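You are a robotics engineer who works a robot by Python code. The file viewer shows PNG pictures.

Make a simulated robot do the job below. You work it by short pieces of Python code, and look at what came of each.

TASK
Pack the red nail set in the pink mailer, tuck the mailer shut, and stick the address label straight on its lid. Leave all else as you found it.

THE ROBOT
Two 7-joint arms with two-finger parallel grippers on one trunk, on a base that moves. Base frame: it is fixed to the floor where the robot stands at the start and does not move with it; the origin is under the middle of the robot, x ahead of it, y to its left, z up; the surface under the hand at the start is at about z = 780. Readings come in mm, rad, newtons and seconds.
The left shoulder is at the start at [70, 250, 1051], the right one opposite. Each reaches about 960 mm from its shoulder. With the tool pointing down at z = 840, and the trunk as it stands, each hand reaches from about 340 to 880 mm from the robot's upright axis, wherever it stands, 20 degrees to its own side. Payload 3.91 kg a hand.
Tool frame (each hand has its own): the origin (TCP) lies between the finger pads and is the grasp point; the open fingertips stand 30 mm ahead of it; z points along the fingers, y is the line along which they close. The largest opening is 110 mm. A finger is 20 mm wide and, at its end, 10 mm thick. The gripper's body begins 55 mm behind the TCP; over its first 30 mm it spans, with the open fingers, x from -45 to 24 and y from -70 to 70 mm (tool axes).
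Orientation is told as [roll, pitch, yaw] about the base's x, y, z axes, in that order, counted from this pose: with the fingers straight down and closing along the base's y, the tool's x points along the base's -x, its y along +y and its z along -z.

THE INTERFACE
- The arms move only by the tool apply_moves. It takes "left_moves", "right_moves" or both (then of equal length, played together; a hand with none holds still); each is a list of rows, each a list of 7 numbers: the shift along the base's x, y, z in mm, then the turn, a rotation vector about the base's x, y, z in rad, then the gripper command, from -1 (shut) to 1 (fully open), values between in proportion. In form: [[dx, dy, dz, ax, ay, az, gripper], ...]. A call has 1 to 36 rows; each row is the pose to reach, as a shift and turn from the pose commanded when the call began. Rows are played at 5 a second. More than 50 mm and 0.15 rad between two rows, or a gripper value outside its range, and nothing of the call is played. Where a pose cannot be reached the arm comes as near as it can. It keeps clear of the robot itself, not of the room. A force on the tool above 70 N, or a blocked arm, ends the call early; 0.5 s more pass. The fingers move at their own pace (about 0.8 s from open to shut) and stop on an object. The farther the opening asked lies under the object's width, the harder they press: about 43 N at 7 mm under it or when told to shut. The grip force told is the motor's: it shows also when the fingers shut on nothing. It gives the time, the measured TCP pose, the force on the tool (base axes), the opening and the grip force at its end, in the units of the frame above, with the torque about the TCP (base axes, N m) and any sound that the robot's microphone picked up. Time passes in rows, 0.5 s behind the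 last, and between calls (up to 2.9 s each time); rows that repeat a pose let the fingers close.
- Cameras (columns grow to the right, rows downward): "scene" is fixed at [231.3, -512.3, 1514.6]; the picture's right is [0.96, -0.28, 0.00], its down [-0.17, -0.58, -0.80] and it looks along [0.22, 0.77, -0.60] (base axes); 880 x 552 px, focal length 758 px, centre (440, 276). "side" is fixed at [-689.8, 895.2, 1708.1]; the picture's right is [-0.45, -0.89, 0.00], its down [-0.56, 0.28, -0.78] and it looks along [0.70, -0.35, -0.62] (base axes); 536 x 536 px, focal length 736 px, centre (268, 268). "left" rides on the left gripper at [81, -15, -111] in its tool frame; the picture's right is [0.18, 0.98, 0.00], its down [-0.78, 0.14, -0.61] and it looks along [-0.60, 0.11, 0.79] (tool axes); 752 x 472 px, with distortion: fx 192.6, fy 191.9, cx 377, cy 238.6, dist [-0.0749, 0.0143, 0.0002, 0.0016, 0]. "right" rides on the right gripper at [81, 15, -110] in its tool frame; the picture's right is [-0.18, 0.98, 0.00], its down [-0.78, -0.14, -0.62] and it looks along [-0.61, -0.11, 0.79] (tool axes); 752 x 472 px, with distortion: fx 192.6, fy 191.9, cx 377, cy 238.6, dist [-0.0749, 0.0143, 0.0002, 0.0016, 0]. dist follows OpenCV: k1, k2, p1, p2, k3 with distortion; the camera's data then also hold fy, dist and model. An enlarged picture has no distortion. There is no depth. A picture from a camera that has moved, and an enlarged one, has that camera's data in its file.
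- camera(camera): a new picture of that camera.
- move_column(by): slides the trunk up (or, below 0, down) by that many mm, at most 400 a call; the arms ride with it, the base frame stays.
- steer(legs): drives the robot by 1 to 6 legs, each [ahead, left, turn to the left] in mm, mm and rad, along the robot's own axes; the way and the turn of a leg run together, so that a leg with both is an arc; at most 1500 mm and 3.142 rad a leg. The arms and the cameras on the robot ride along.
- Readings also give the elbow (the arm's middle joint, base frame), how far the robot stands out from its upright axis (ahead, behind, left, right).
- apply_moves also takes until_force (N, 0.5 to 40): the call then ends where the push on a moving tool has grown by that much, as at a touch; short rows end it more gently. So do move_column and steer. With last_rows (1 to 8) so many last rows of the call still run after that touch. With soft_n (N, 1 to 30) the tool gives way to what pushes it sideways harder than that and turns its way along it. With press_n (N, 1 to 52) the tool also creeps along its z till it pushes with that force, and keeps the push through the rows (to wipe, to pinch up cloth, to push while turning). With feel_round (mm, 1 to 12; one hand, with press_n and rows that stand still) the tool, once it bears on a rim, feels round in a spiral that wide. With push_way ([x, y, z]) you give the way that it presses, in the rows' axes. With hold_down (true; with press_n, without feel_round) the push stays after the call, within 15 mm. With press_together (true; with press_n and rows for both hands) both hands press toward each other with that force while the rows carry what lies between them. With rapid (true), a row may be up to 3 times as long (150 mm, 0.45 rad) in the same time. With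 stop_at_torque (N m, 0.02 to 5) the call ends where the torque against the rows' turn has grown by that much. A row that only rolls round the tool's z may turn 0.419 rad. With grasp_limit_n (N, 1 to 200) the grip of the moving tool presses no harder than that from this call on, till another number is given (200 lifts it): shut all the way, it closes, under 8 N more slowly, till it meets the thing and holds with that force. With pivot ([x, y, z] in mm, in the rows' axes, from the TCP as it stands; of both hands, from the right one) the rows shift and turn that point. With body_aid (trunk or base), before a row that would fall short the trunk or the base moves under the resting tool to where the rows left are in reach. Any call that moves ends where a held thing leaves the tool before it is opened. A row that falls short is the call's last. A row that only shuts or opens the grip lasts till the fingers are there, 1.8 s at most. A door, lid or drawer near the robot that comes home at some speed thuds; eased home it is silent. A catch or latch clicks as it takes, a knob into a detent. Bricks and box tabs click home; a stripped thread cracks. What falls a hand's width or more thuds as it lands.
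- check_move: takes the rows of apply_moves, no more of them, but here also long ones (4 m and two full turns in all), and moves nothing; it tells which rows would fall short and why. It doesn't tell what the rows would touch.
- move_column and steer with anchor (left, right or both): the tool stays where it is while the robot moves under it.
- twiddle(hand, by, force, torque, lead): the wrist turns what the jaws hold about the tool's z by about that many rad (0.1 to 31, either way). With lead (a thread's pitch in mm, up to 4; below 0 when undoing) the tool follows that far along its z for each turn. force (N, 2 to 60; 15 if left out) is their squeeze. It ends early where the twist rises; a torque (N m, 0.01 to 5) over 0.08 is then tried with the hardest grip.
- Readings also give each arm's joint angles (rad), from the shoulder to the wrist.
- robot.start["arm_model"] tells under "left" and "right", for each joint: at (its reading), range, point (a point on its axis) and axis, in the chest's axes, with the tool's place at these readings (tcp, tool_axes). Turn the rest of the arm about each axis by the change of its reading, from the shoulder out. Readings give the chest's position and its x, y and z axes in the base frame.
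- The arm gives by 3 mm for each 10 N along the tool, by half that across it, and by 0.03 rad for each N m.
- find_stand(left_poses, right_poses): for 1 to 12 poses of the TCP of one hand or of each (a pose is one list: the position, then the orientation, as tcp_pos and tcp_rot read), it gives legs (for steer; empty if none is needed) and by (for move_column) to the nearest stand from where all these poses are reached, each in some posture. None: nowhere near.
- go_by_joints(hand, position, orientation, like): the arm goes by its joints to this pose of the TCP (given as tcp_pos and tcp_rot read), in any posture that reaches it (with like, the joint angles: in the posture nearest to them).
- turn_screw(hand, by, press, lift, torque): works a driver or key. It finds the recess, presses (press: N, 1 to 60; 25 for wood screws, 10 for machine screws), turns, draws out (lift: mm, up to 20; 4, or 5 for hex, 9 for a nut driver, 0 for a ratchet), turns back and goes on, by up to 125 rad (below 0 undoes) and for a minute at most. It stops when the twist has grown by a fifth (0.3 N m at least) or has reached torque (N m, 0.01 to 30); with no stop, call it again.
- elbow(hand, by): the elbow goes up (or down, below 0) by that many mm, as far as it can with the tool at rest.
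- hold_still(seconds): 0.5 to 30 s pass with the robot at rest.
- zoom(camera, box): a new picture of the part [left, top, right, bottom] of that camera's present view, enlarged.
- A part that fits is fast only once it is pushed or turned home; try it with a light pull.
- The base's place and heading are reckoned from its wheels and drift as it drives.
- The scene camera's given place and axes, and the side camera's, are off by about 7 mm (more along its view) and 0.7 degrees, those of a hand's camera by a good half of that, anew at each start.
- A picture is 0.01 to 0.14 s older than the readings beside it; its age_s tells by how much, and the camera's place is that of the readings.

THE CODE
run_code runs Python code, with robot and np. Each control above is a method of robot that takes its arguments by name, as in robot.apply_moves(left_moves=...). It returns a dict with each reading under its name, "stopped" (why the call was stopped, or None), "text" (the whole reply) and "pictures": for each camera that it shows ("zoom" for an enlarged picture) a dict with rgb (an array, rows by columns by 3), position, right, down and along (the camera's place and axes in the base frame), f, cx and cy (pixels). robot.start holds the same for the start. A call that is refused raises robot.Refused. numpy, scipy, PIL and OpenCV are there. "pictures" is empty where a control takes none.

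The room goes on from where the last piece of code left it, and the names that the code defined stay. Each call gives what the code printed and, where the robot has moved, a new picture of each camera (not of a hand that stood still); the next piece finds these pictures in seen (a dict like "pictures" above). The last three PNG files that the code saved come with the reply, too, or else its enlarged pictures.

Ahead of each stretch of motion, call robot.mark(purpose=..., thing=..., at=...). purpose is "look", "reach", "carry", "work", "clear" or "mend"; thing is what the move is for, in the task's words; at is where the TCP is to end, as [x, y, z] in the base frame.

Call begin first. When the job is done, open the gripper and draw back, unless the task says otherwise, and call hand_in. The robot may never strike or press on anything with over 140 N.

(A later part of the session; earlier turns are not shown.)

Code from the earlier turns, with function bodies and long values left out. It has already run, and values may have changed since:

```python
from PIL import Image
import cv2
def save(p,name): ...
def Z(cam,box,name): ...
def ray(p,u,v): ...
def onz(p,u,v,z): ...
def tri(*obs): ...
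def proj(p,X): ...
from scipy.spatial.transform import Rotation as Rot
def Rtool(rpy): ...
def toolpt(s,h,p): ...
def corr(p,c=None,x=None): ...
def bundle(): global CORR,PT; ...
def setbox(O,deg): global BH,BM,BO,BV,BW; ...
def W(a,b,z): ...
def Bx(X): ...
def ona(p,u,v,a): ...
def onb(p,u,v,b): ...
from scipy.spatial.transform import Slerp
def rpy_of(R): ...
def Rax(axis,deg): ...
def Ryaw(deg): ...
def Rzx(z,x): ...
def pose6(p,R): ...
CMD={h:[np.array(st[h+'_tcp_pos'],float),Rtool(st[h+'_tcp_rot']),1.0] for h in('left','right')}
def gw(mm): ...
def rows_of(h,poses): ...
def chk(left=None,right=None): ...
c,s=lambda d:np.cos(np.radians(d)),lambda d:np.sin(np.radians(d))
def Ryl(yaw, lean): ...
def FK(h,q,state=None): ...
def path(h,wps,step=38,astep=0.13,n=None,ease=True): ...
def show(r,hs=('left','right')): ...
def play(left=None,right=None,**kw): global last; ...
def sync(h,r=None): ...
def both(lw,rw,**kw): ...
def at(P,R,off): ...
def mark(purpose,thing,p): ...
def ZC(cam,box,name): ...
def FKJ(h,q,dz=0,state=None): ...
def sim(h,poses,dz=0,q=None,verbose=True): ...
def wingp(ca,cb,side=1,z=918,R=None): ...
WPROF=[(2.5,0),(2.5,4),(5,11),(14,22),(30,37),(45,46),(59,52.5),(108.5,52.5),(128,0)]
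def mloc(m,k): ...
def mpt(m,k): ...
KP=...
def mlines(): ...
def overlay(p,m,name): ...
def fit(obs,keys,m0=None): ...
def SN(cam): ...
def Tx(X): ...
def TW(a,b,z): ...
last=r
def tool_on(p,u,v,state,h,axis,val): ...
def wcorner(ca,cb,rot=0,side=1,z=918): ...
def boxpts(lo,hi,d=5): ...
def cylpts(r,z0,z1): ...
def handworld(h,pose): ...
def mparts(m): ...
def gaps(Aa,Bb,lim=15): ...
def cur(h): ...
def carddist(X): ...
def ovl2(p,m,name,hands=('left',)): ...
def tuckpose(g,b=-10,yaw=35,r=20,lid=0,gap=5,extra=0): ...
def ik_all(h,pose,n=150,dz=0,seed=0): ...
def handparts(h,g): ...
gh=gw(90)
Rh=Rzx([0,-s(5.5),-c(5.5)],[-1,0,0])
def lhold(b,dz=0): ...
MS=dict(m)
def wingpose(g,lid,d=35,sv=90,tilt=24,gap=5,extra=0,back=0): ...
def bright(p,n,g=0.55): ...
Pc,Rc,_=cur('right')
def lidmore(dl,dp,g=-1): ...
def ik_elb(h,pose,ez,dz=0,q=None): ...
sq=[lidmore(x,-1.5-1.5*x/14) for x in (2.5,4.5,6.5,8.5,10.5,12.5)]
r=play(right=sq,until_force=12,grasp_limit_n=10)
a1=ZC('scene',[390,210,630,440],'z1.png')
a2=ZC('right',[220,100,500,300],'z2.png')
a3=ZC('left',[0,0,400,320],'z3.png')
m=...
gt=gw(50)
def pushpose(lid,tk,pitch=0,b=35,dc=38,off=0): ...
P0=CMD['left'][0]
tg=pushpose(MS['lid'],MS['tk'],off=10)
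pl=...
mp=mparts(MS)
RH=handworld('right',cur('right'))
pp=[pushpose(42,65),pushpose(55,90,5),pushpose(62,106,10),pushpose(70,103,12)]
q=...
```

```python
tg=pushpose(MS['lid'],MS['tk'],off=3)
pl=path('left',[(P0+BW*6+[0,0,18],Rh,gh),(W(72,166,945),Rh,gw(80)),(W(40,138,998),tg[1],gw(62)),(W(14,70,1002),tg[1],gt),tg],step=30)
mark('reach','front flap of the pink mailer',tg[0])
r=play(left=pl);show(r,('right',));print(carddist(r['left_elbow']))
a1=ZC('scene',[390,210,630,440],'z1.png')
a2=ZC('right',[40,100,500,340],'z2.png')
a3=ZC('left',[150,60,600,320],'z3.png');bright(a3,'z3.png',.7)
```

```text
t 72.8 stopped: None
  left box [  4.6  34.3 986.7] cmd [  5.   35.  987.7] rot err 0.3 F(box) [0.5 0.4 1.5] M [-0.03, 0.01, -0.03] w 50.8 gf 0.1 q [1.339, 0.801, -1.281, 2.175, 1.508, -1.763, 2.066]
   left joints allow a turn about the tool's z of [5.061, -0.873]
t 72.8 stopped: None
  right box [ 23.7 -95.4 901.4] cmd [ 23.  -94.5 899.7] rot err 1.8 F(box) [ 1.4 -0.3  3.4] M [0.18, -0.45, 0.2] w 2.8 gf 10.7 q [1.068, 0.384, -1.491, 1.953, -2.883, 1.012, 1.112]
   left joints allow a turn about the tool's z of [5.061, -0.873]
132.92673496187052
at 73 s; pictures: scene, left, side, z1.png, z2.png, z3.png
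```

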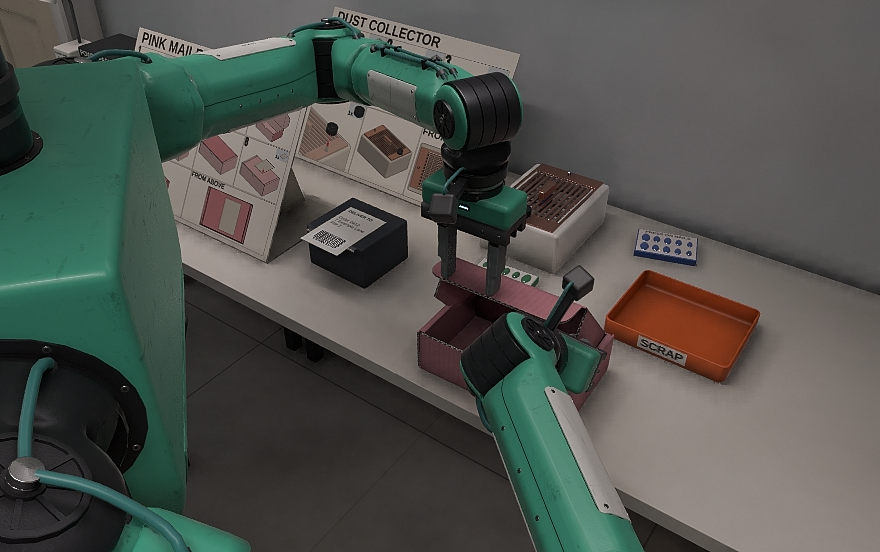

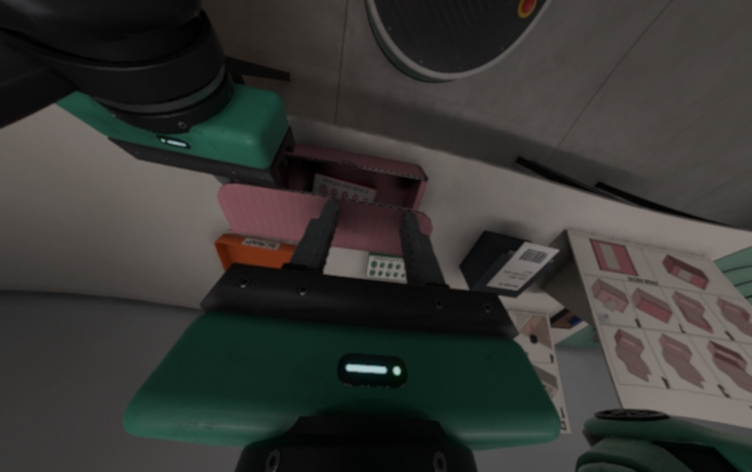

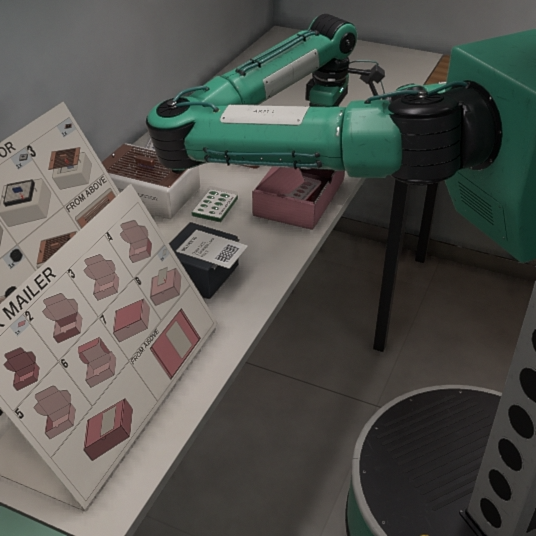

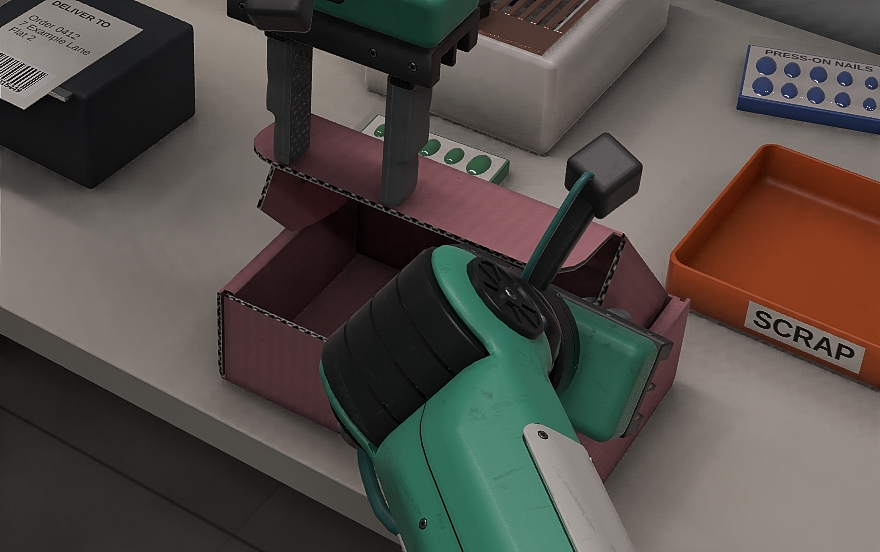

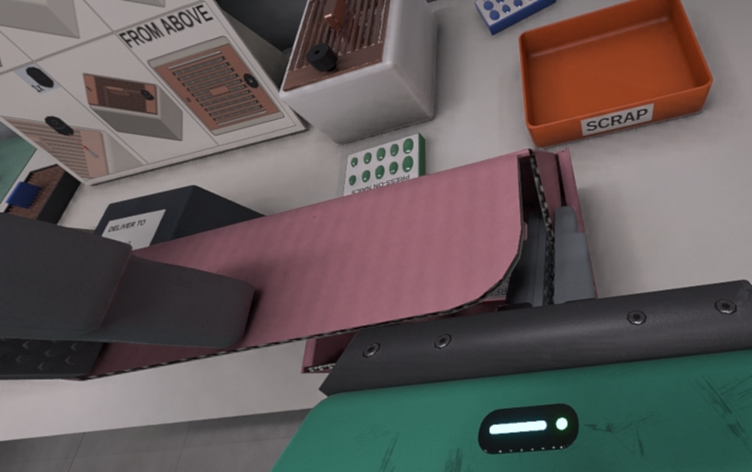

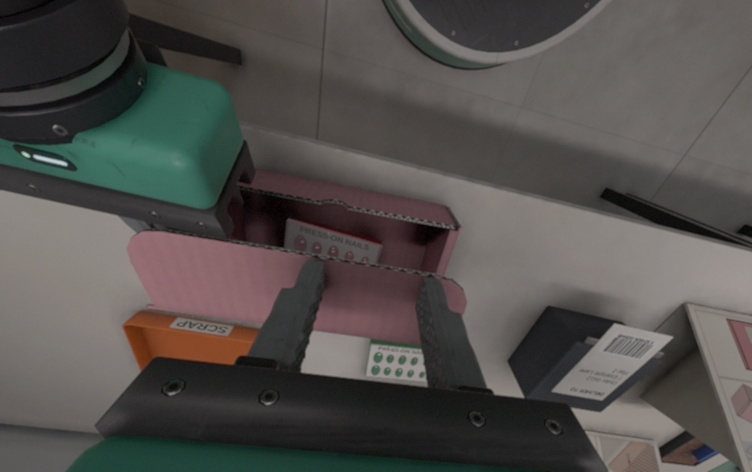

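```python
Rr=Rzx([0,s(22),-c(22)],[0,1,0]);gr=gw(90)
def rhold(b=-103,dz=0): return (at(W(70,b,848+dz),Rr,[9,0,30]),Rr,gr)
P0,R0c,_=CMD['right'];sl=Slerp([0,1],Rot.from_matrix([R0c,Rr]))
CMD['right'][2]=gw(16)
wp=[(W(-18,-96,896),R0c,gw(16)),(W(-20,-145,900),sl(.15).as_matrix(),gw(24)),(W(25,-178,897),sl(.6).as_matrix(),gw(60)),(W(66,-150,890),sl(.97).as_matrix(),gr),rhold(dz=6)]
pr=[(P0,R0c,gw(16))]+path('right',wp,step=20)
mp=mparts(dict(MS,tk=46,wr=88));LH=handworld('left',cur('left'))
for pz in pr+[rhold()]: H=handworld('right',pz);print(Bx(pz[0]),gaps(H,mp,12),gaps(H,LH,35))
chk(right=pr)
RH=handworld('right',rhold())
for l,t,p in((50,75,0),(62,106,10),(70,103,12),(90,90,12)): print(l,gaps(RH,mparts(dict(MS,lid=l,tk=t,wr=88)),8),gaps(RH,handworld('left',pushpose(min(l,70),t,p)),35))
```

```text
[ 23.  -94.5 899.7] [(2.2, 'body', 'tuck'), (2.5, 'f+', 'wr'), (11.5, 'f-', 'wr')] []
[  7.6 -94.7 898. ] [(3.5, 'f+', 'wr'), (11.8, 'f-', 'wr')] []
[-13.8 -95.4 896.3] [] []
[ -18.7 -100.5  896.4] [] []
[ -19.7 -124.6  898.6] [] []
[ -20. -145.  900.] [] []
[ -17.7 -154.   899.9] [] []
[ -11.8 -161.9  899.6] [] []
[  -3.4 -168.5  899.1] [] []
[   6.3 -173.6  898.4] [] []
[  16.2 -176.9  897.7] [] []
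[  25. -178.  897.] [] []
[  33.8 -176.6  896.2] [] []
[  43.5 -172.5  895.3] [] []
[  53.  -166.4  894. ] [] []
[  61.  -158.5  892.2] [] []
[  66.2 -149.4  889.8] [] []
[  69.2 -132.2  882.7] [] []
[  70.  -122.6  878.4] [(3.5, 'f+', 'wr'), (6.3, 'f+', 'lid'), (7.4, 'f+', 'wallR'), (7.4, 'f-', 'wallR')] []
[  70.  -122.6  872.4] [(1.8, 'f+', 'wallR'), (1.8, 'f-', 'wallR'), (3.4, 'f+', 'wr'), (8.3, 'f+', 'lid')] []
right hand would fall short: row 2, 3 (row 2: joint 5 at its end (1 is at the shoulder); short by 4.0 mm and 0.0 rad; another posture of the arm reaches the last pose; with body_aid the robot looks for a place from which the rows are in reach)
50 [(1.8, 'f+', 'wallR'), (1.8, 'f-', 'wallR'), (3.5, 'f+', 'wr'), (6.9, 'f+', 'lid')] []
62 [(1.8, 'f+', 'wallR'), (1.8, 'f-', 'wallR'), (2.1, 'f-', 'wr'), (3.6, 'f+', 'wr'), (5.7, 'f+', 'lid')] []
70 [(1.8, 'f+', 'wallR'), (1.8, 'f-', 'wallR'), (2.6, 'f-', 'wr'), (3.8, 'f+', 'wr'), (5.2, 'f+', 'lid')] []
90 [(1.8, 'f+', 'wallR'), (1.8, 'f-', 'wallR'), (5.8, 'f+', 'wr'), (5.8, 'f-', 'wr'), (6.7, 'f+', 'lid'), (6.7, 'f-', 'lid')] []
at 73 s; pictures: scene, side
```

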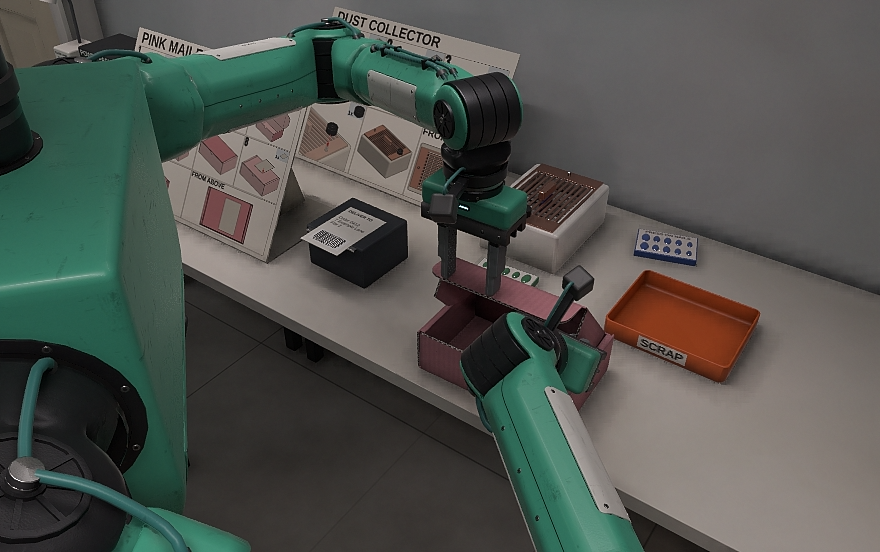

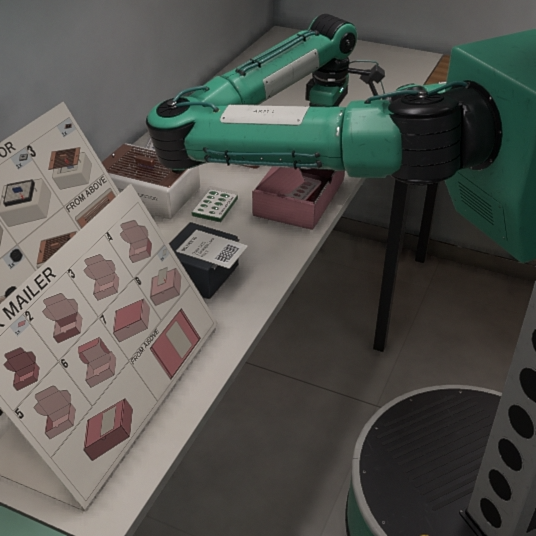

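```python
R1=Rax(BW,6)@R0c;sl=Slerp([0,1],Rot.from_matrix([R1,Rr]))
mark('clear','right wing of the pink mailer',W(-18,-100,897))
r=play(right=[(P0,R0c,gw(20))],grasp_limit_n=200)
wp=[(W(-18,-100,897),R1,gw(20)),(W(-18,-145,900),sl(.15).as_matrix(),gw(26)),(W(25,-178,897),sl(.6).as_matrix(),gw(60)),(W(66,-150,890),sl(.97).as_matrix(),gr),rhold(-106,dz=7)]
pr=path('right',wp,step=20)
pl=path('left',[pushpose(41,50,off=0)],n=4,ease=False)
chk(right=pr)
mark('reach','pink mailer (hold its right wall)',rhold()[0])
r=play(pl,pr)
a1=ZC('scene',[390,210,630,440],'z1.png')
a2=ZC('right',[140,60,600,330],'z2.png');bright(a2,'z2.png',.7)
a3=ZC('left',[150,60,600,320],'z3.png');bright(a3,'z3.png',.7)
```

```text
t 73.6 stopped: None
  right box [ 23.3 -94.5 899.8] cmd [ 23.  -94.5 899.7] rot err 0.6 F(box) [ 0.6 -0.1  0. ] M [-0.01, -0.01, 0.04] w 19.7 gf 0.1 q [1.07, 0.38, -1.491, 1.951, -2.868, 1.025, 1.115]
   left_mean force [0.08, 0.64, 1.15]
   right_mean force [-0.07, 0.16, 1.11]
   right joints allow a turn about the tool's z of [2.269, -4.363]
every row is in reach
t 77.5 stopped: None
  left box [  1.2  36.2 974.9] cmd [  2.7  35.  977.1] rot err 0.3 F(box) [ 0.2 -1.6  1.1] M [-0.02, -0.05, 0.01] w 50.8 gf 0.7 q [1.319, 0.805, -1.292, 2.185, 1.482, -1.747, 2.07]
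  right box [  71.7 -125.8  877.5] cmd [  70.  -125.6  879.4] rot err 0.4 F(box) [-0.9  0.  -0.2] M [0.02, 0.02, 0.02] w 89.3 gf 0.0 q [1.445, 0.089, -1.681, 1.145, -1.258, 1.293, -1.306]
   left joints allow a turn about the tool's z of [5.061, -0.873]
   right joints allow a turn about the tool's z of [4.712, -1.571]
at 77 s; pictures: scene, right, left, side, z1.png, z2.png, z3.png
```

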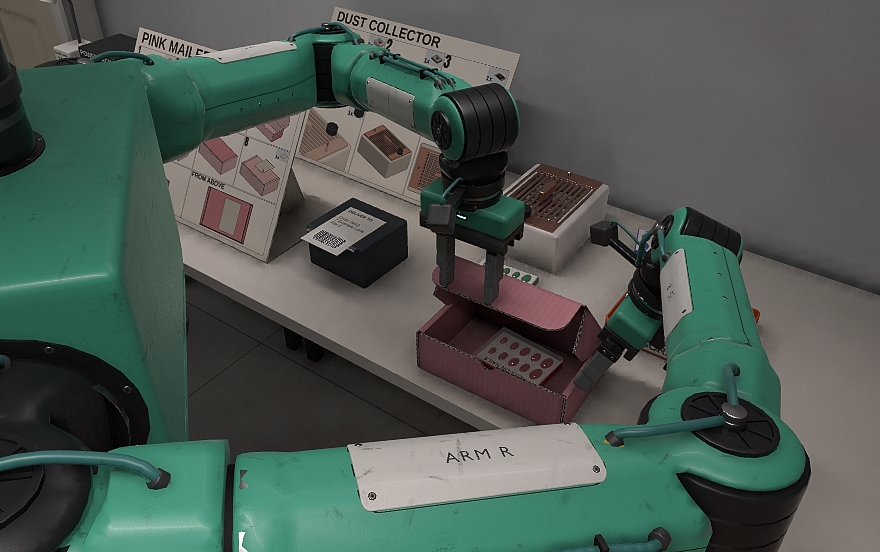

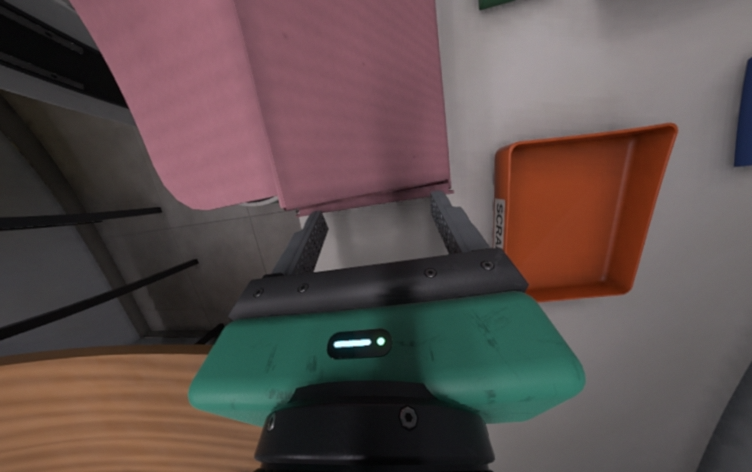

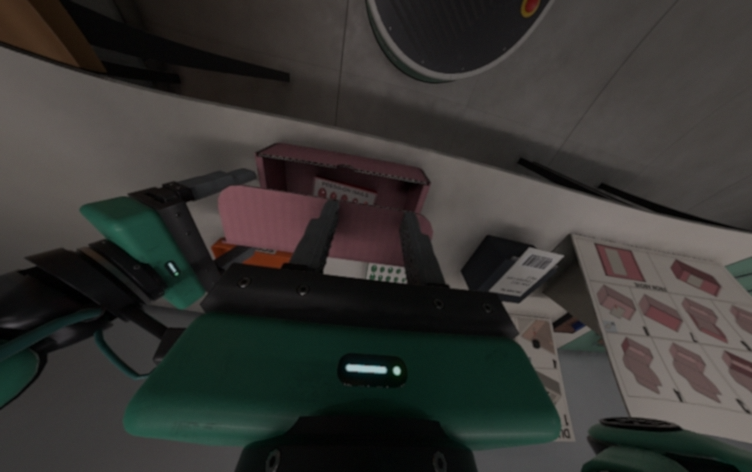

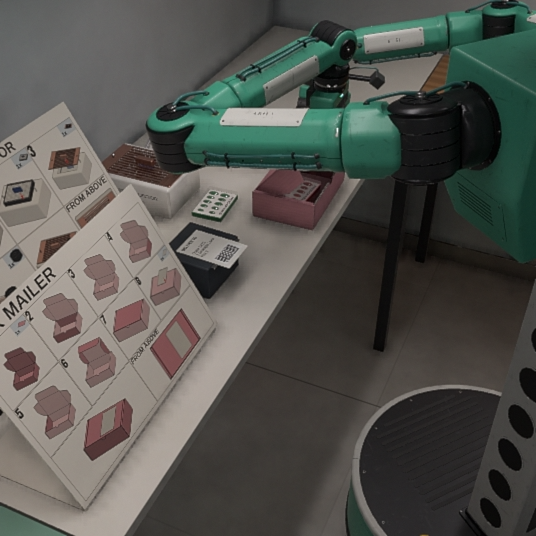

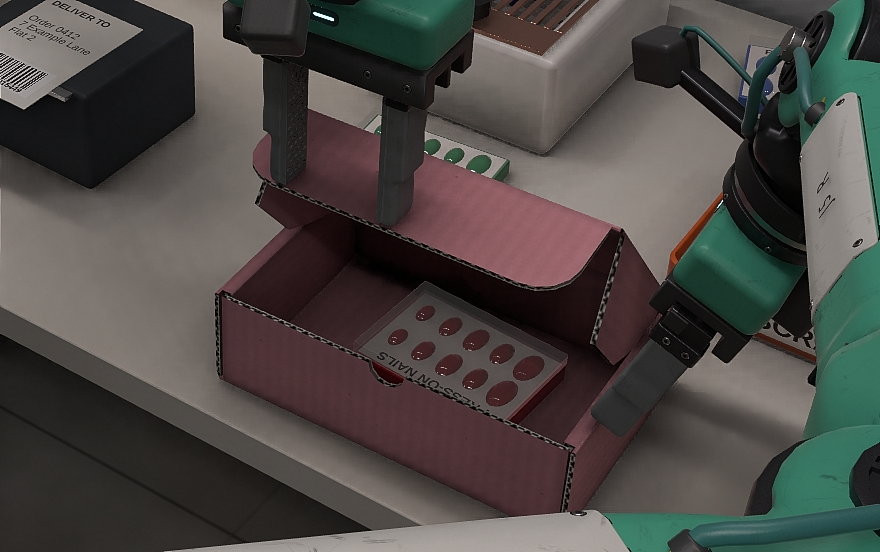

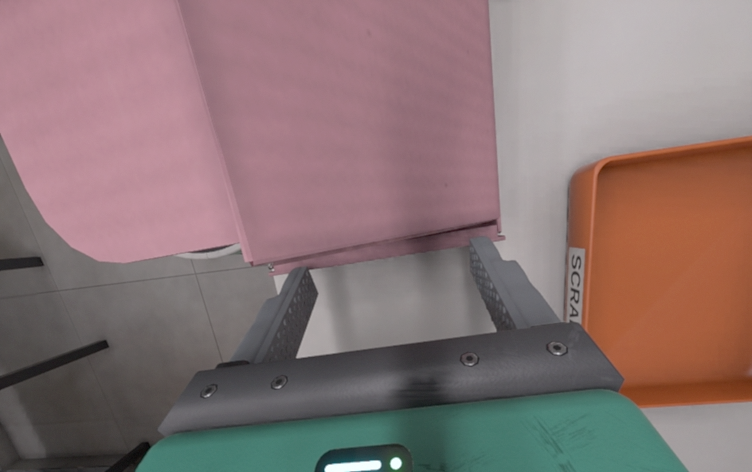

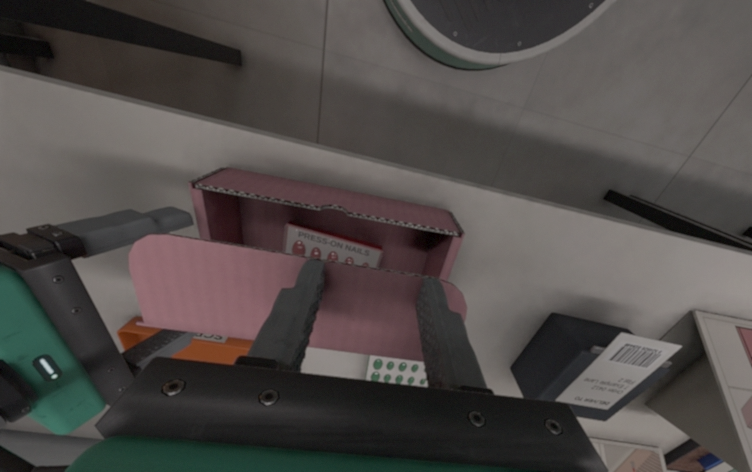

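```python
m=fit([(a1,215,292,'FL'),(a1,220,379,'FLb'),(a1,576,449,'FR'),(a1,255,204,'wLt'),(a1,623,230,'lidR'),(a1,592,342,'wRt'),(a1,300,195,['tL','tR']),(a1,510,281,['tL','tR']),
 (a2,252,265,'lidR'),(a2,505,238,'BR'),(a2,272,275,'FR'),(a3,463,236,'FL'),(a3,191,184,'FR'),(a3,225,168,'FRb'),(a3,450,211,'FLb'),(a3,200,239,['tL','tR']),(a3,400,271,['tL','tR'])],['x','y','h','lid','wl','wr','tk'],dict(MS,tk=50,wr=88))
for k in('FL','FR','BR','lidR','wRt'):print(k,Bx(mpt(m,KP[k])))
print('right cam: outer',Bx(onz(a2,505,238,845)),Bx(onz(a2,272,275,845)),Bx(onz(a2,400,255,845)),'lid corner',Bx(onz(a2,252,265,948)),Bx(onz(a2,497,220,847)))
print('finger edge',[Bx(toolpt(last,'right',[9,y,30])) for y in(-50,50)],Bx(onz(a2,472,239,853)),Bx(onz(a2,305,269,853)))
```

```text
{'x': 479.6, 'y': 147.9, 'h': 40.8, 'lid': 40.6, 'wl': 85.5, 'wr': 89.2, 'tk': 54.6} [1.8 1.1 1.6 1.1 1.7 0.1 0.  0.3 1.8 1.5 1.2 1.5 1.  1.8 1.2 0.7 0.1]
FL [  1.5 109.8 843.7]
FR [  -0.1 -108.2  843.7]
BR [ 139.5 -109.2  843.7]
lidR [ 50.4 -96.2 946.5]
wRt [ 27.8 -98.4 892.2]
right cam: outer [ 137.6 -109.2  845. ] [  -0.8 -108.5  845. ] [  78.4 -109.1  845. ] lid corner [ 49.4 -96.9 948. ] [133.4 -98.8 847. ]
finger edge [array([  21.5, -106.1,  853.4]), array([ 121.5, -106. ,  852.9])] [ 118.2 -106.2  853. ] [  23.8 -107.5  853. ]
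at 77 s; pictures: none, as the robot has not moved
```

```python
sync('right');sync('left')
mark('work','pink mailer (hold its right wall)',rhold()[0])
tg=rhold(-102.7,dz=3)
r=play(right=[tg]*4,press_n=22,push_way=[0,0,-1],hold_down=True)
print('finger edge',[Bx(toolpt(last,'right',[9,y,30])) for y in(-50,50)])
MS=dict(m,y=147.5,h=41.0);setbox((MS['x'],MS['y']),MS['h'])
ks=np.array([(41,55,0),(43,65,0),(47,76,2),(52,88,5),(56,98,8),(59,106,10),(61,109,11)])
pl=path('left',[pushpose(l,t,p,dc=39) for l,t,p in ks[1:]],step=7)
mark('work','front flap of the pink mailer',pl[-1][0])
r=play(left=pl,until_force=12);show(r,('right',));print(carddist(r['left_elbow']))
a1=ZC('scene',[400,270,610,440],'z1.png')
a2=ZC('right',[140,0,520,260],'z2.png');bright(a2,'z2.png',.7)
a3=ZC('left',[130,100,520,310],'z3.png');bright(a3,'z3.png',.6)
```

```text
t 78.4 stopped: None
  right box [  70.4 -123.2  871. ] cmd [  70.4 -123.2  871. ] rot err 0.0 F(box) [-2.2 -1.8 20.5] M [0.15, 0.29, -0.03] w 88.8 gf 0.0 q [1.431, 0.087, -1.682, 1.145, -1.267, 1.276, -1.309]
   left_mean force [0.63, 0.05, 1.35]
   right_mean force [0.27, -1.47, 14.58]
   right_still pressing with 22
   right joints allow a turn about the tool's z of [4.712, -1.571]
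finger edge [array([  20.4, -103.4,  846.6]), array([ 120.4, -103.3,  846.9])]
t 82.5 stopped: None
  left box [ -1.2  36.  900.9] cmd [ -2.5  35.  899.5] rot err 0.4 F(box) [-0.7 -0.5  0.5] M [0.08, -0.05, -0.05] w 50.8 gf 0.0 q [1.239, 0.764, -1.457, 2.222, 1.145, -1.724, 2.129]
   right_still pressing with 22
   left joints allow a turn about the tool's z of [5.236, -1.047]
t 82.5 stopped: None
  right box [  70.6 -123.7  870.9] cmd [  70.4 -123.4  871. ] rot err 0.1 F(box) [-1.4 -1.2 20.7] M [0.14, 0.32, -0.04] w 88.9 gf 0.1 q [1.429, 0.089, -1.681, 1.143, -1.265, 1.276, -1.309]
   right_still pressing with 22
   left joints allow a turn about the tool's z of [5.236, -1.047]
120.28456722383565
at 83 s; pictures: scene, right, left, side, z1.png, z2.png, z3.png
```

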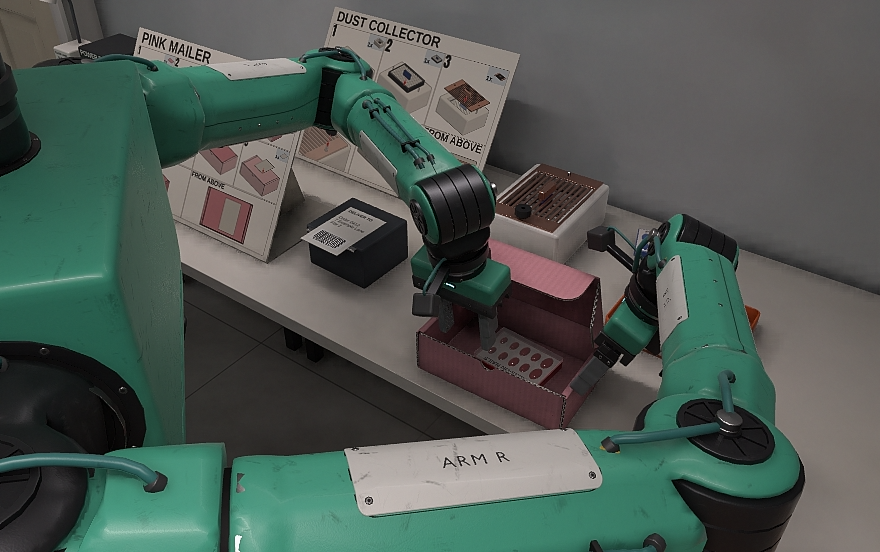

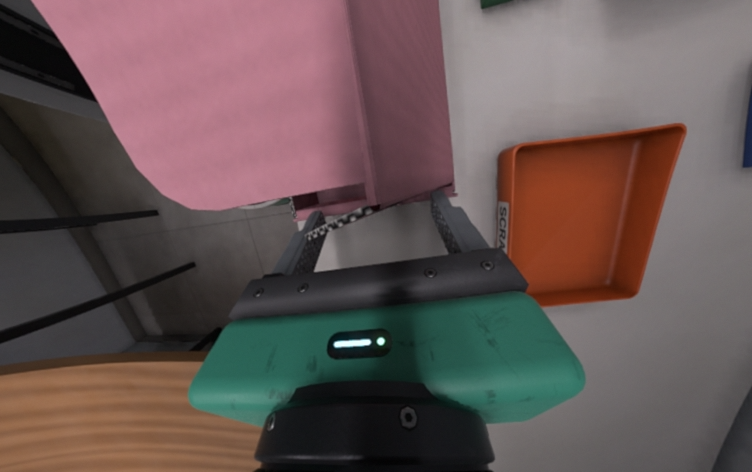

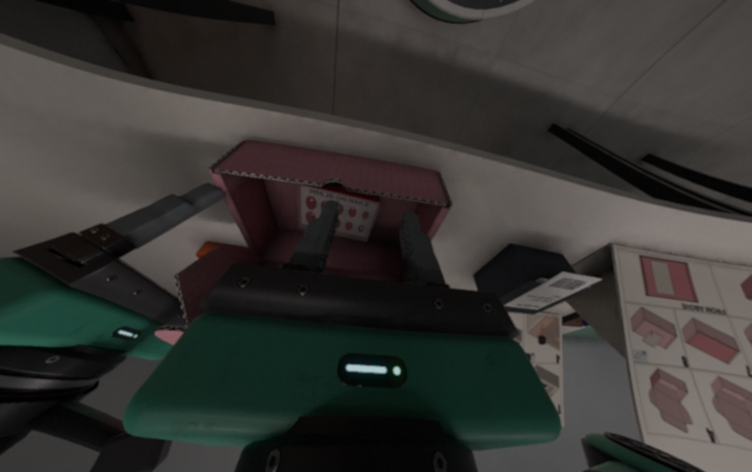

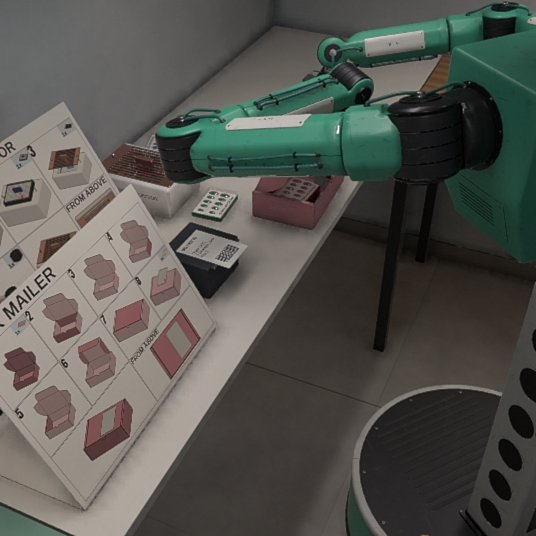

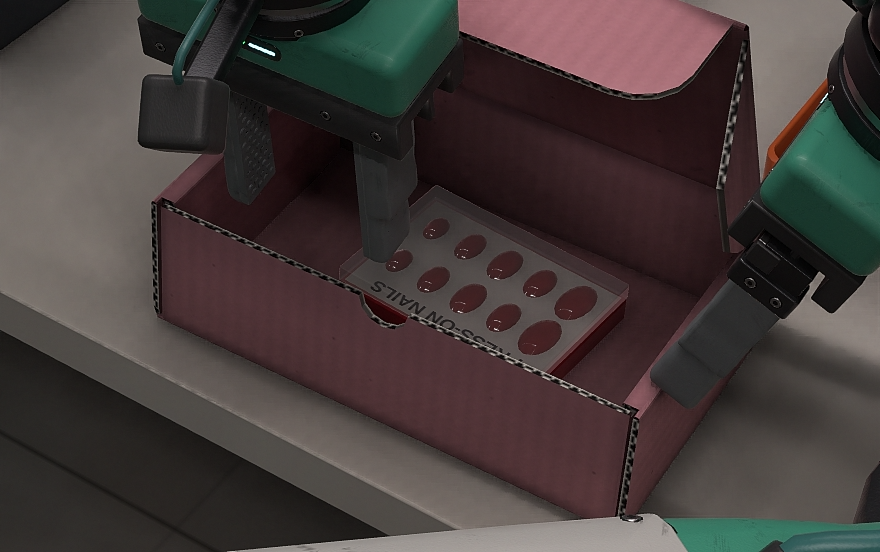

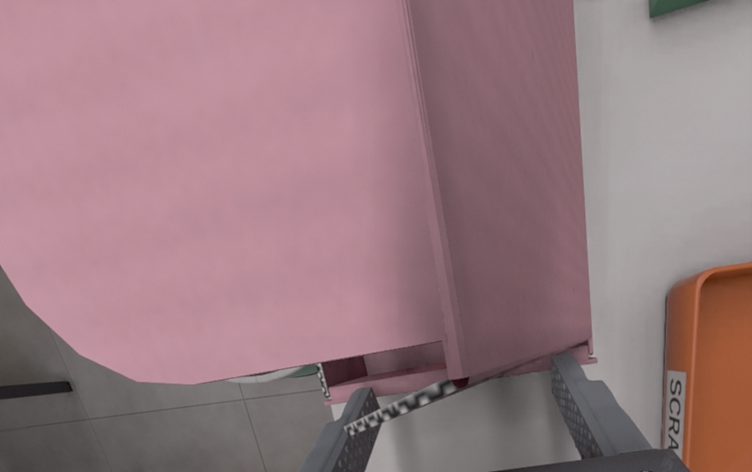

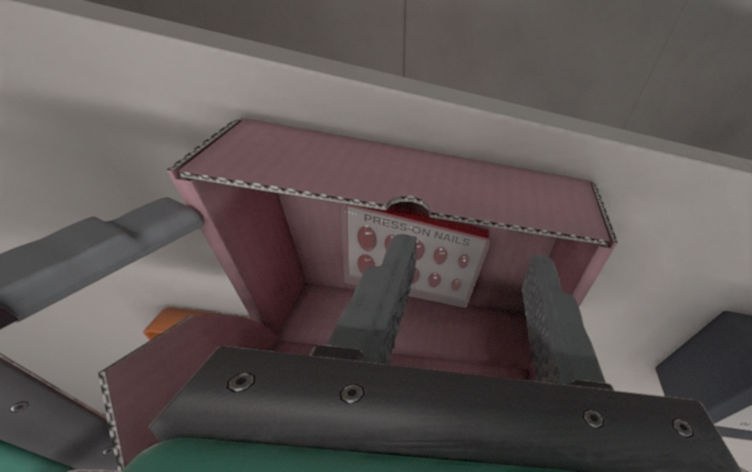

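```python
m=fit([(a1,151,201,'FL'),(a1,157,315,'FLb'),(a1,640,419,'FR'),(a1,748,27,'lidR'),(a1,720,189,'wRt'),(a1,726,252,'wRb'),(a1,470,39,['tL','tR']),(a1,600,88,['tL','tR']),
 (a2,461,382,'lidR'),(a2,346,432,'wRt'),(a2,596,361,'BR'),(a2,325,405,'FR'),(a3,618,242,'FL'),(a3,167,170,'FR'),(a3,102,373,'wRt')],['x','y','h','lid','wr','tk'],dict(MS,tk=45,wr=80,lid=22))
print(gaps(handworld('left',cur('left')),mparts(m),25),gaps(handworld('right',cur('right')),mparts(m),10))
b1=ZC('left',[150,200,290,340],'z1.png');bright(b1,'z1.png',.55)
b2=ZC('right',[370,160,480,230],'z2.png');bright(b2,'z2.png',.7)
b3=ZC('side',[240,150,340,235],'z3.png');bright(b3,'z3.png',.7)
```

```text
{'x': 478.8, 'y': 147.1, 'h': 40.5, 'lid': 23.5, 'wl': 85.5, 'wr': 77.8, 'tk': 71.1} [1.9 0.8 0.8 0.9 0.7 1.1 0.2 0.2 0.9 1.8 0.6 1.7 2.  2.5 1.8]
[(0.6, 'module', 'tuck'), (19.7, 'body', 'tuck')] [(0.7, 'f+', 'wr'), (0.8, 'f+', 'wallR'), (1.1, 'f-', 'wallR'), (10.0, 'f+', 'lid')]
at 83 s; pictures: z1.png, z2.png, z3.png
```

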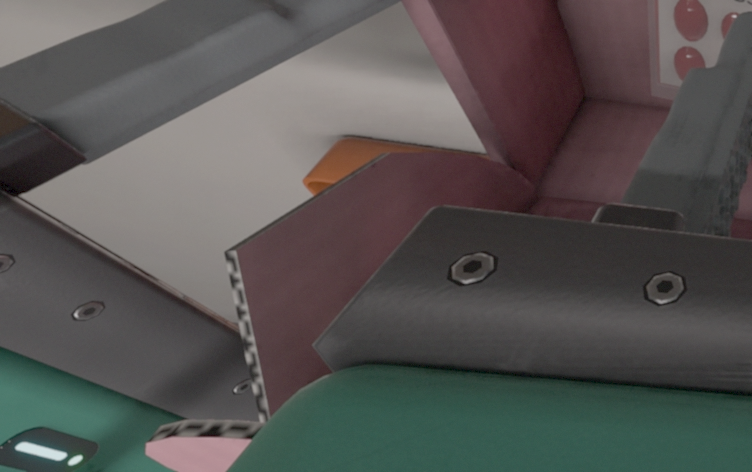

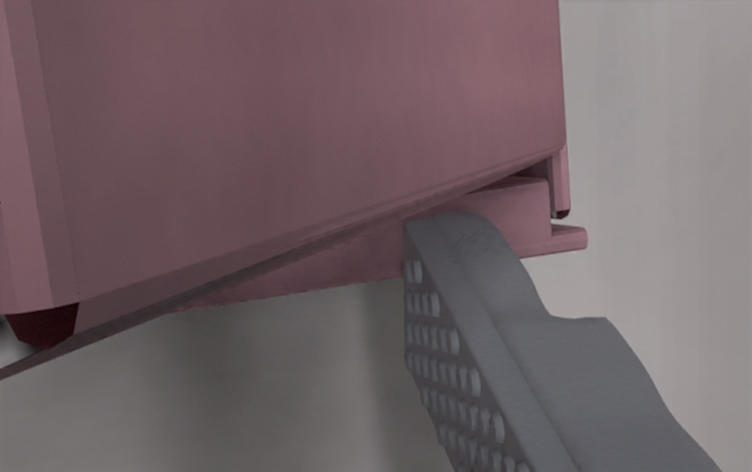

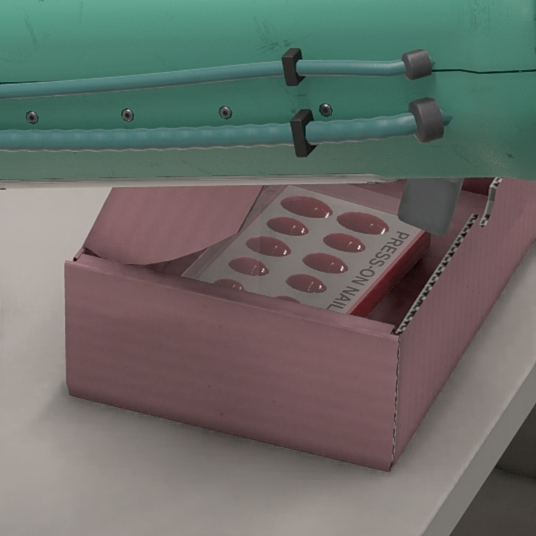

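```python
b3=ZC('side',[245,165,315,225],'z3.png')
im=(255*(b3['rgb']/255.)**0.7).astype(np.uint8).copy()
for wl,col in((67,(0,255,0)),(78,(255,255,0)),(88,(0,255,255))):
    mm_=dict(m,wl=wl)
    cv2.polylines(im,[(proj(b3,[mpt(mm_,('wl',)+p) for p in WPROF])*8).astype(np.int32)],False,col,1,cv2.LINE_AA,3)
for k in('FL','BL','FLb','BLb'): cv2.circle(im,tuple(proj(b3,mpt(m,KP[k]))[0].astype(int).tolist()),3,(255,255,255),1)
Image.fromarray(im).resize((1072,1072),Image.LANCZOS).save('z1.png')
b1=ZC('left',[400,200,580,360],'z2.png');bright(b1,'z2.png',.5)
b2=ZC('scene',[410,270,500,350],'z3.png');bright(b2,'z3.png',.45)
```

```text
at 83 s; pictures: z1.png, z2.png, z3.png
```

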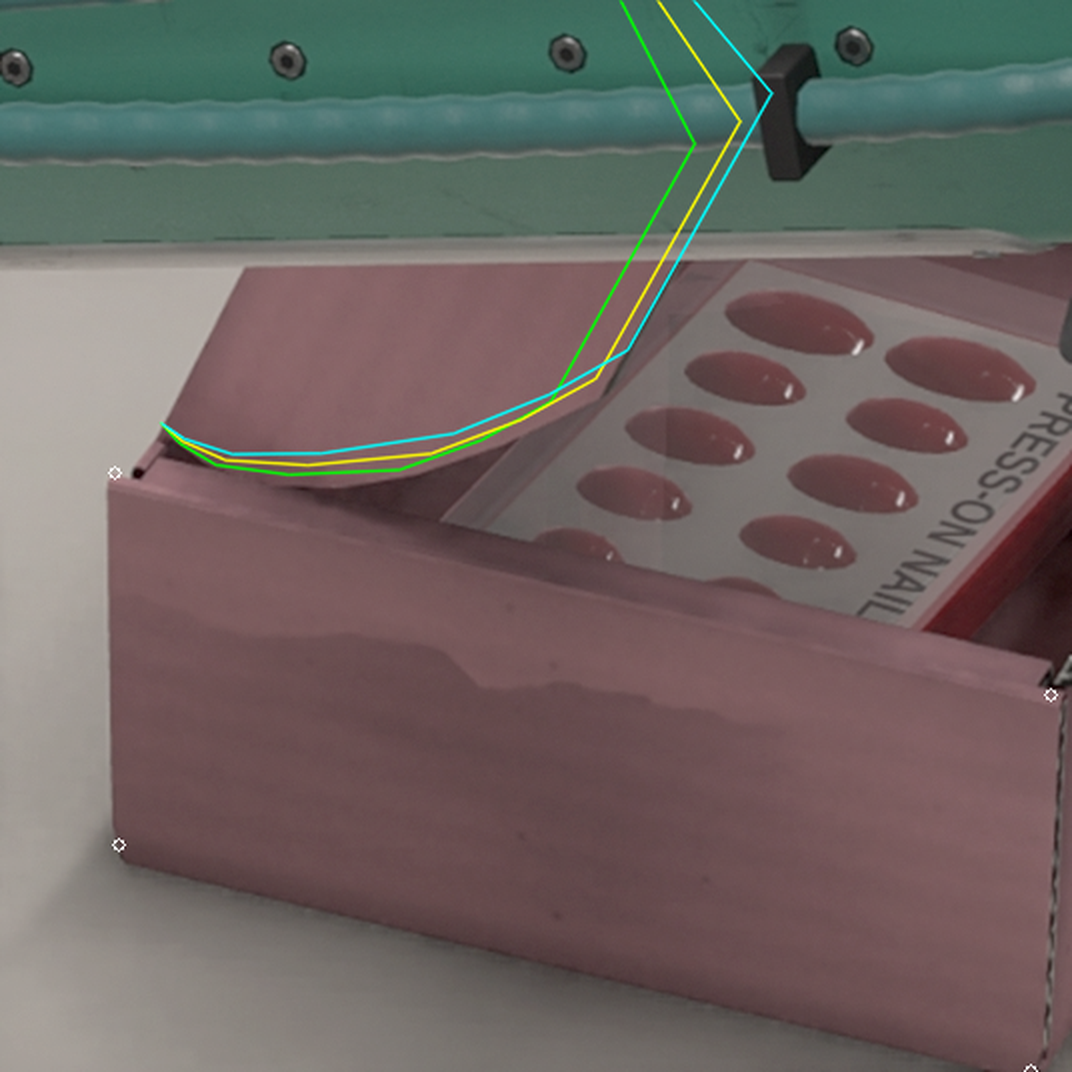

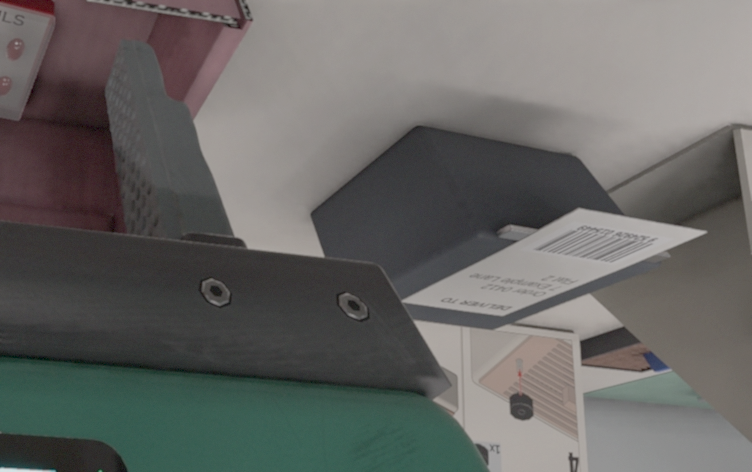

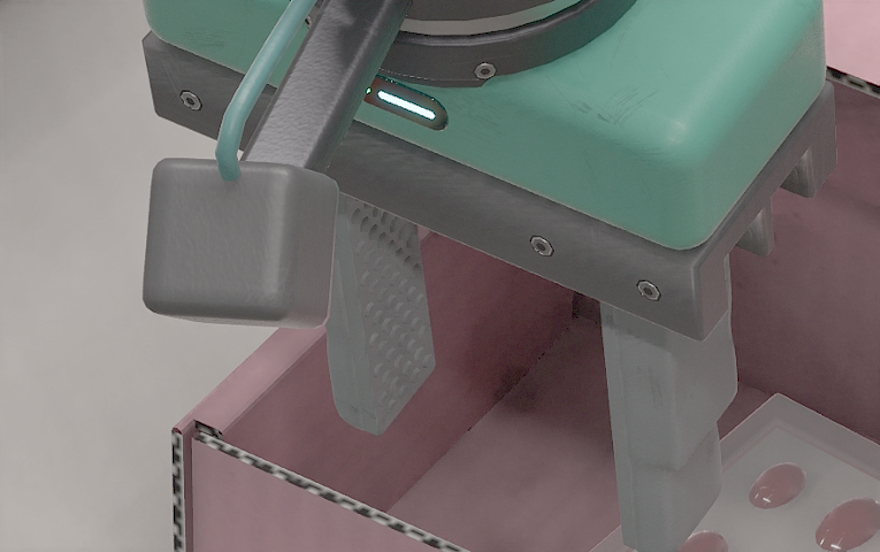

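```python
MS=dict(m,x=479.2,y=147.3,h=40.7,wl=79);setbox((MS['x'],MS['y']),MS['h']);sync('left')
WG=58
def two(lid,tk,b=25,d=30,up=0):
    th=90-lid;t=lid+tk
    Aa=np.array([138.3-135*s(lid)-d*s(t),b,844.5+135*c(lid)+d*c(t)])+1.4*np.array([c(t),0,s(t)])
    nl=np.array([c(lid),0,s(lid)]);depth=1.4-(Aa-np.array([138.3,b,844.5]))@nl
    phi=np.degrees(np.arcsin(depth/WG))-th
    R=Rzx([s(phi),0,-c(phi)],[0,1,0])
    return (at(W(*Aa),R,[0,-WG/2,30+up]),R,gw(WG))
P0,R0c,_=CMD['left'];tg=two(25,57,up=14);sl=Slerp([0,1],Rot.from_matrix([R0c,tg[1]]))
pl=path('left',[(P0-BV*22+[0,0,2],R0c,gt),(W(-26,32,950),sl(.14).as_matrix(),gt),(W(-12,28,1015),sl(.42).as_matrix(),gw(WG)),(W(45,25,1030),sl(.78).as_matrix(),gw(WG)),tg],step=22)
mp=mparts(dict(MS,lid=26,tk=58));RH=handworld('right',cur('right'))
for pz in pl: H=handworld('left',pz);print(Bx(pz[0]),gaps(H,mp,16),gaps(H,RH,35))
ks=[(25,57),(35,58),(46,60),(51,80),(56,98),(61,110),(66,107),(69,104)]
for l,t in ks:
    pz=two(l,t);H=handworld('left',pz);print(l,t,Bx(pz[0]),(pz[1][:,2]@BV).round(2),gaps(H,mparts(dict(MS,lid=l,tk=t,wl=88,wr=88)),8),gaps(H,RH,35))
chk(pl+[two(*k) for k in ks])
q=None
for pz in pl[3::4]+[two(*k) for k in ks[::2]]:
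    q=sim('left',[pz],q=q,verbose=False);print('card %.0f'%carddist(FKJ('left',q)[2][3]),end=' ')
```

```text
[-16.2  35.9 901.6] [(6.4, 'module', 'tuck')] []
[-24.3  35.4 909.3] [(10.6, 'module', 'tuck')] []
[-25.8  33.2 934.9] [] []
[-25.8  31.5 957.7] [] []
[-23.5  30.3 978.8] [] []
[-19.4  29.2 998.3] [] []
[ -14.2   28.3 1012. ] [(11.6, 'f+', 'tuck')] []
[  -7.9   27.5 1018.2] [(8.5, 'f+', 'tuck')] []
[   1.5   26.7 1022.7] [(10.4, 'f+', 'tuck')] []
[  13.5   25.9 1026.4] [(13.7, 'f+', 'tuck')] []
[  27.1   25.3 1028.8] [] []
[  41.5   25.  1030. ] [] []
[  56.6   25.  1026.8] [(14.6, 'f+', 'tuck'), (15.5, 'f+', 'lid')] []
[  73.9   25.  1014.8] [(6.9, 'f+', 'tuck'), (7.0, 'f+', 'lid')] []
[ 92.9  25.  997.3] [(12.3, 'f+', 'lid')] []
[101.8  25.  988.7] [(16.0, 'f-', 'tuck')] []
25 57 [ 93.1  25.  977.8] -0.62 [(1.9, 'f-', 'tuck'), (2.0, 'f+', 'lid')] []
35 58 [ 70.6  25.  967.6] -0.47 [(1.9, 'f-', 'tuck'), (2.2, 'f+', 'lid')] []
46 60 [ 48.3  25.  951.8] -0.29 [(1.9, 'f-', 'tuck'), (2.2, 'f+', 'lid')] []
51 80 [ 42.3  25.  937.1] -0.12 [(1.8, 'f-', 'tuck'), (1.9, 'f+', 'lid')] []
56 98 [ 41.7  25.  923. ] -0.02 [(1.7, 'f-', 'tuck'), (2.0, 'f+', 'lid')] []
61 110 [ 42.   25.  911.6] 0.04 [(1.6, 'f-', 'tuck'), (2.3, 'f+', 'lid'), (7.3, 'f-', 'lid')] []
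66 107 [ 34.6  25.  903.4] 0.13 [(1.5, 'f-', 'tuck'), (2.0, 'f+', 'lid')] []
69 104 [ 29.9  25.  898.3] 0.19 [(1.5, 'f-', 'tuck'), (2.2, 'f+', 'lid')] []
every row is in reach
card 126 card 119 card 110 card 110 card 108 card 112 card 118 card 125
at 83 s; pictures: scene, side
```

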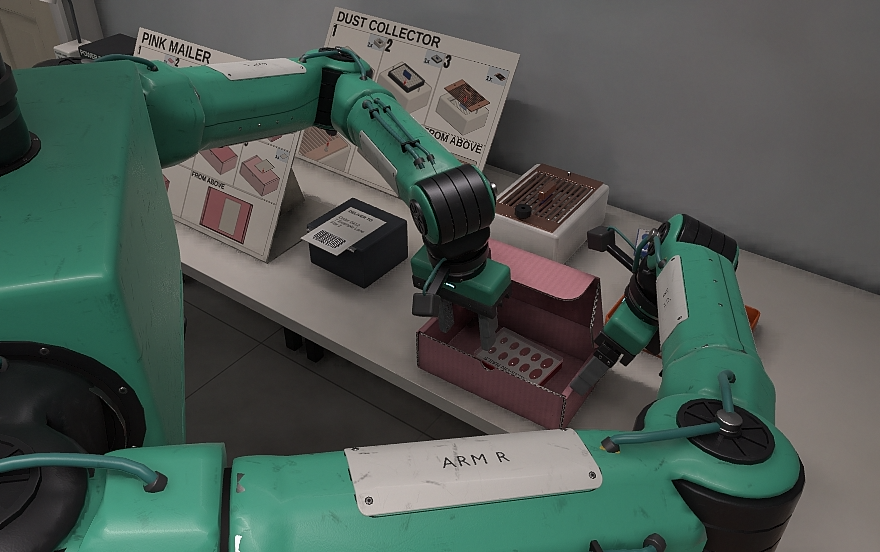

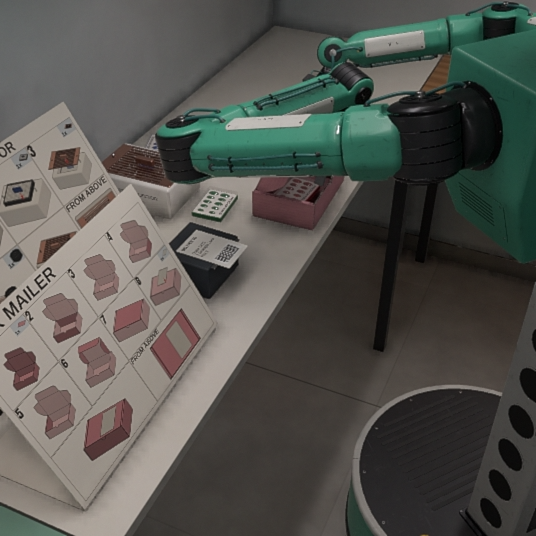

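```python
pl=path('left',[(P0-BV*8,R0c,gt),(P0-BV*24+[0,0,3],R0c,gt),(W(-30,32,955),sl(.14).as_matrix(),gt),(W(-24,29,1005),sl(.33).as_matrix(),gw(WG))],step=16)
mark('mend','lid of the pink mailer',two(25,57)[0])
r=play(left=pl);show(r,('right',));print(carddist(r['left_elbow']))
a1=ZC('scene',[400,200,640,440],'z1.png')
a3=ZC('left',[130,100,520,310],'z2.png');bright(a3,'z2.png',.6)
b3=ZC('side',[245,150,330,230],'z3.png');bright(b3,'z3.png',.7)
```

```text
t 84.7 stopped: None
  left box [ -24.6   30.3 1002.8] cmd [ -24.   29. 1005.] rot err 0.4 F(box) [ 0.2  0.5 -0.1] M [0.0, 0.02, -0.02] w 56.5 gf 0.0 q [1.342, 0.85, -1.243, 2.257, 1.536, -1.604, 1.585]
   right_still pressing with 22
   left joints allow a turn about the tool's z of [4.538, -1.396]
t 84.7 stopped: None
  right box [  71.7 -123.5  870.8] cmd [  71.5 -123.1  871. ] rot err 0.3 F(box) [-0.  -0.4 22.5] M [0.15, 0.37, -0.07] w 89.1 gf 0.1 q [1.431, 0.089, -1.679, 1.143, -1.264, 1.278, -1.309]
   right_still pressing with 22
   left joints allow a turn about the tool's z of [4.538, -1.396]
117.90508190708394
at 85 s; pictures: scene, left, side, z1.png, z2.png, z3.png
```

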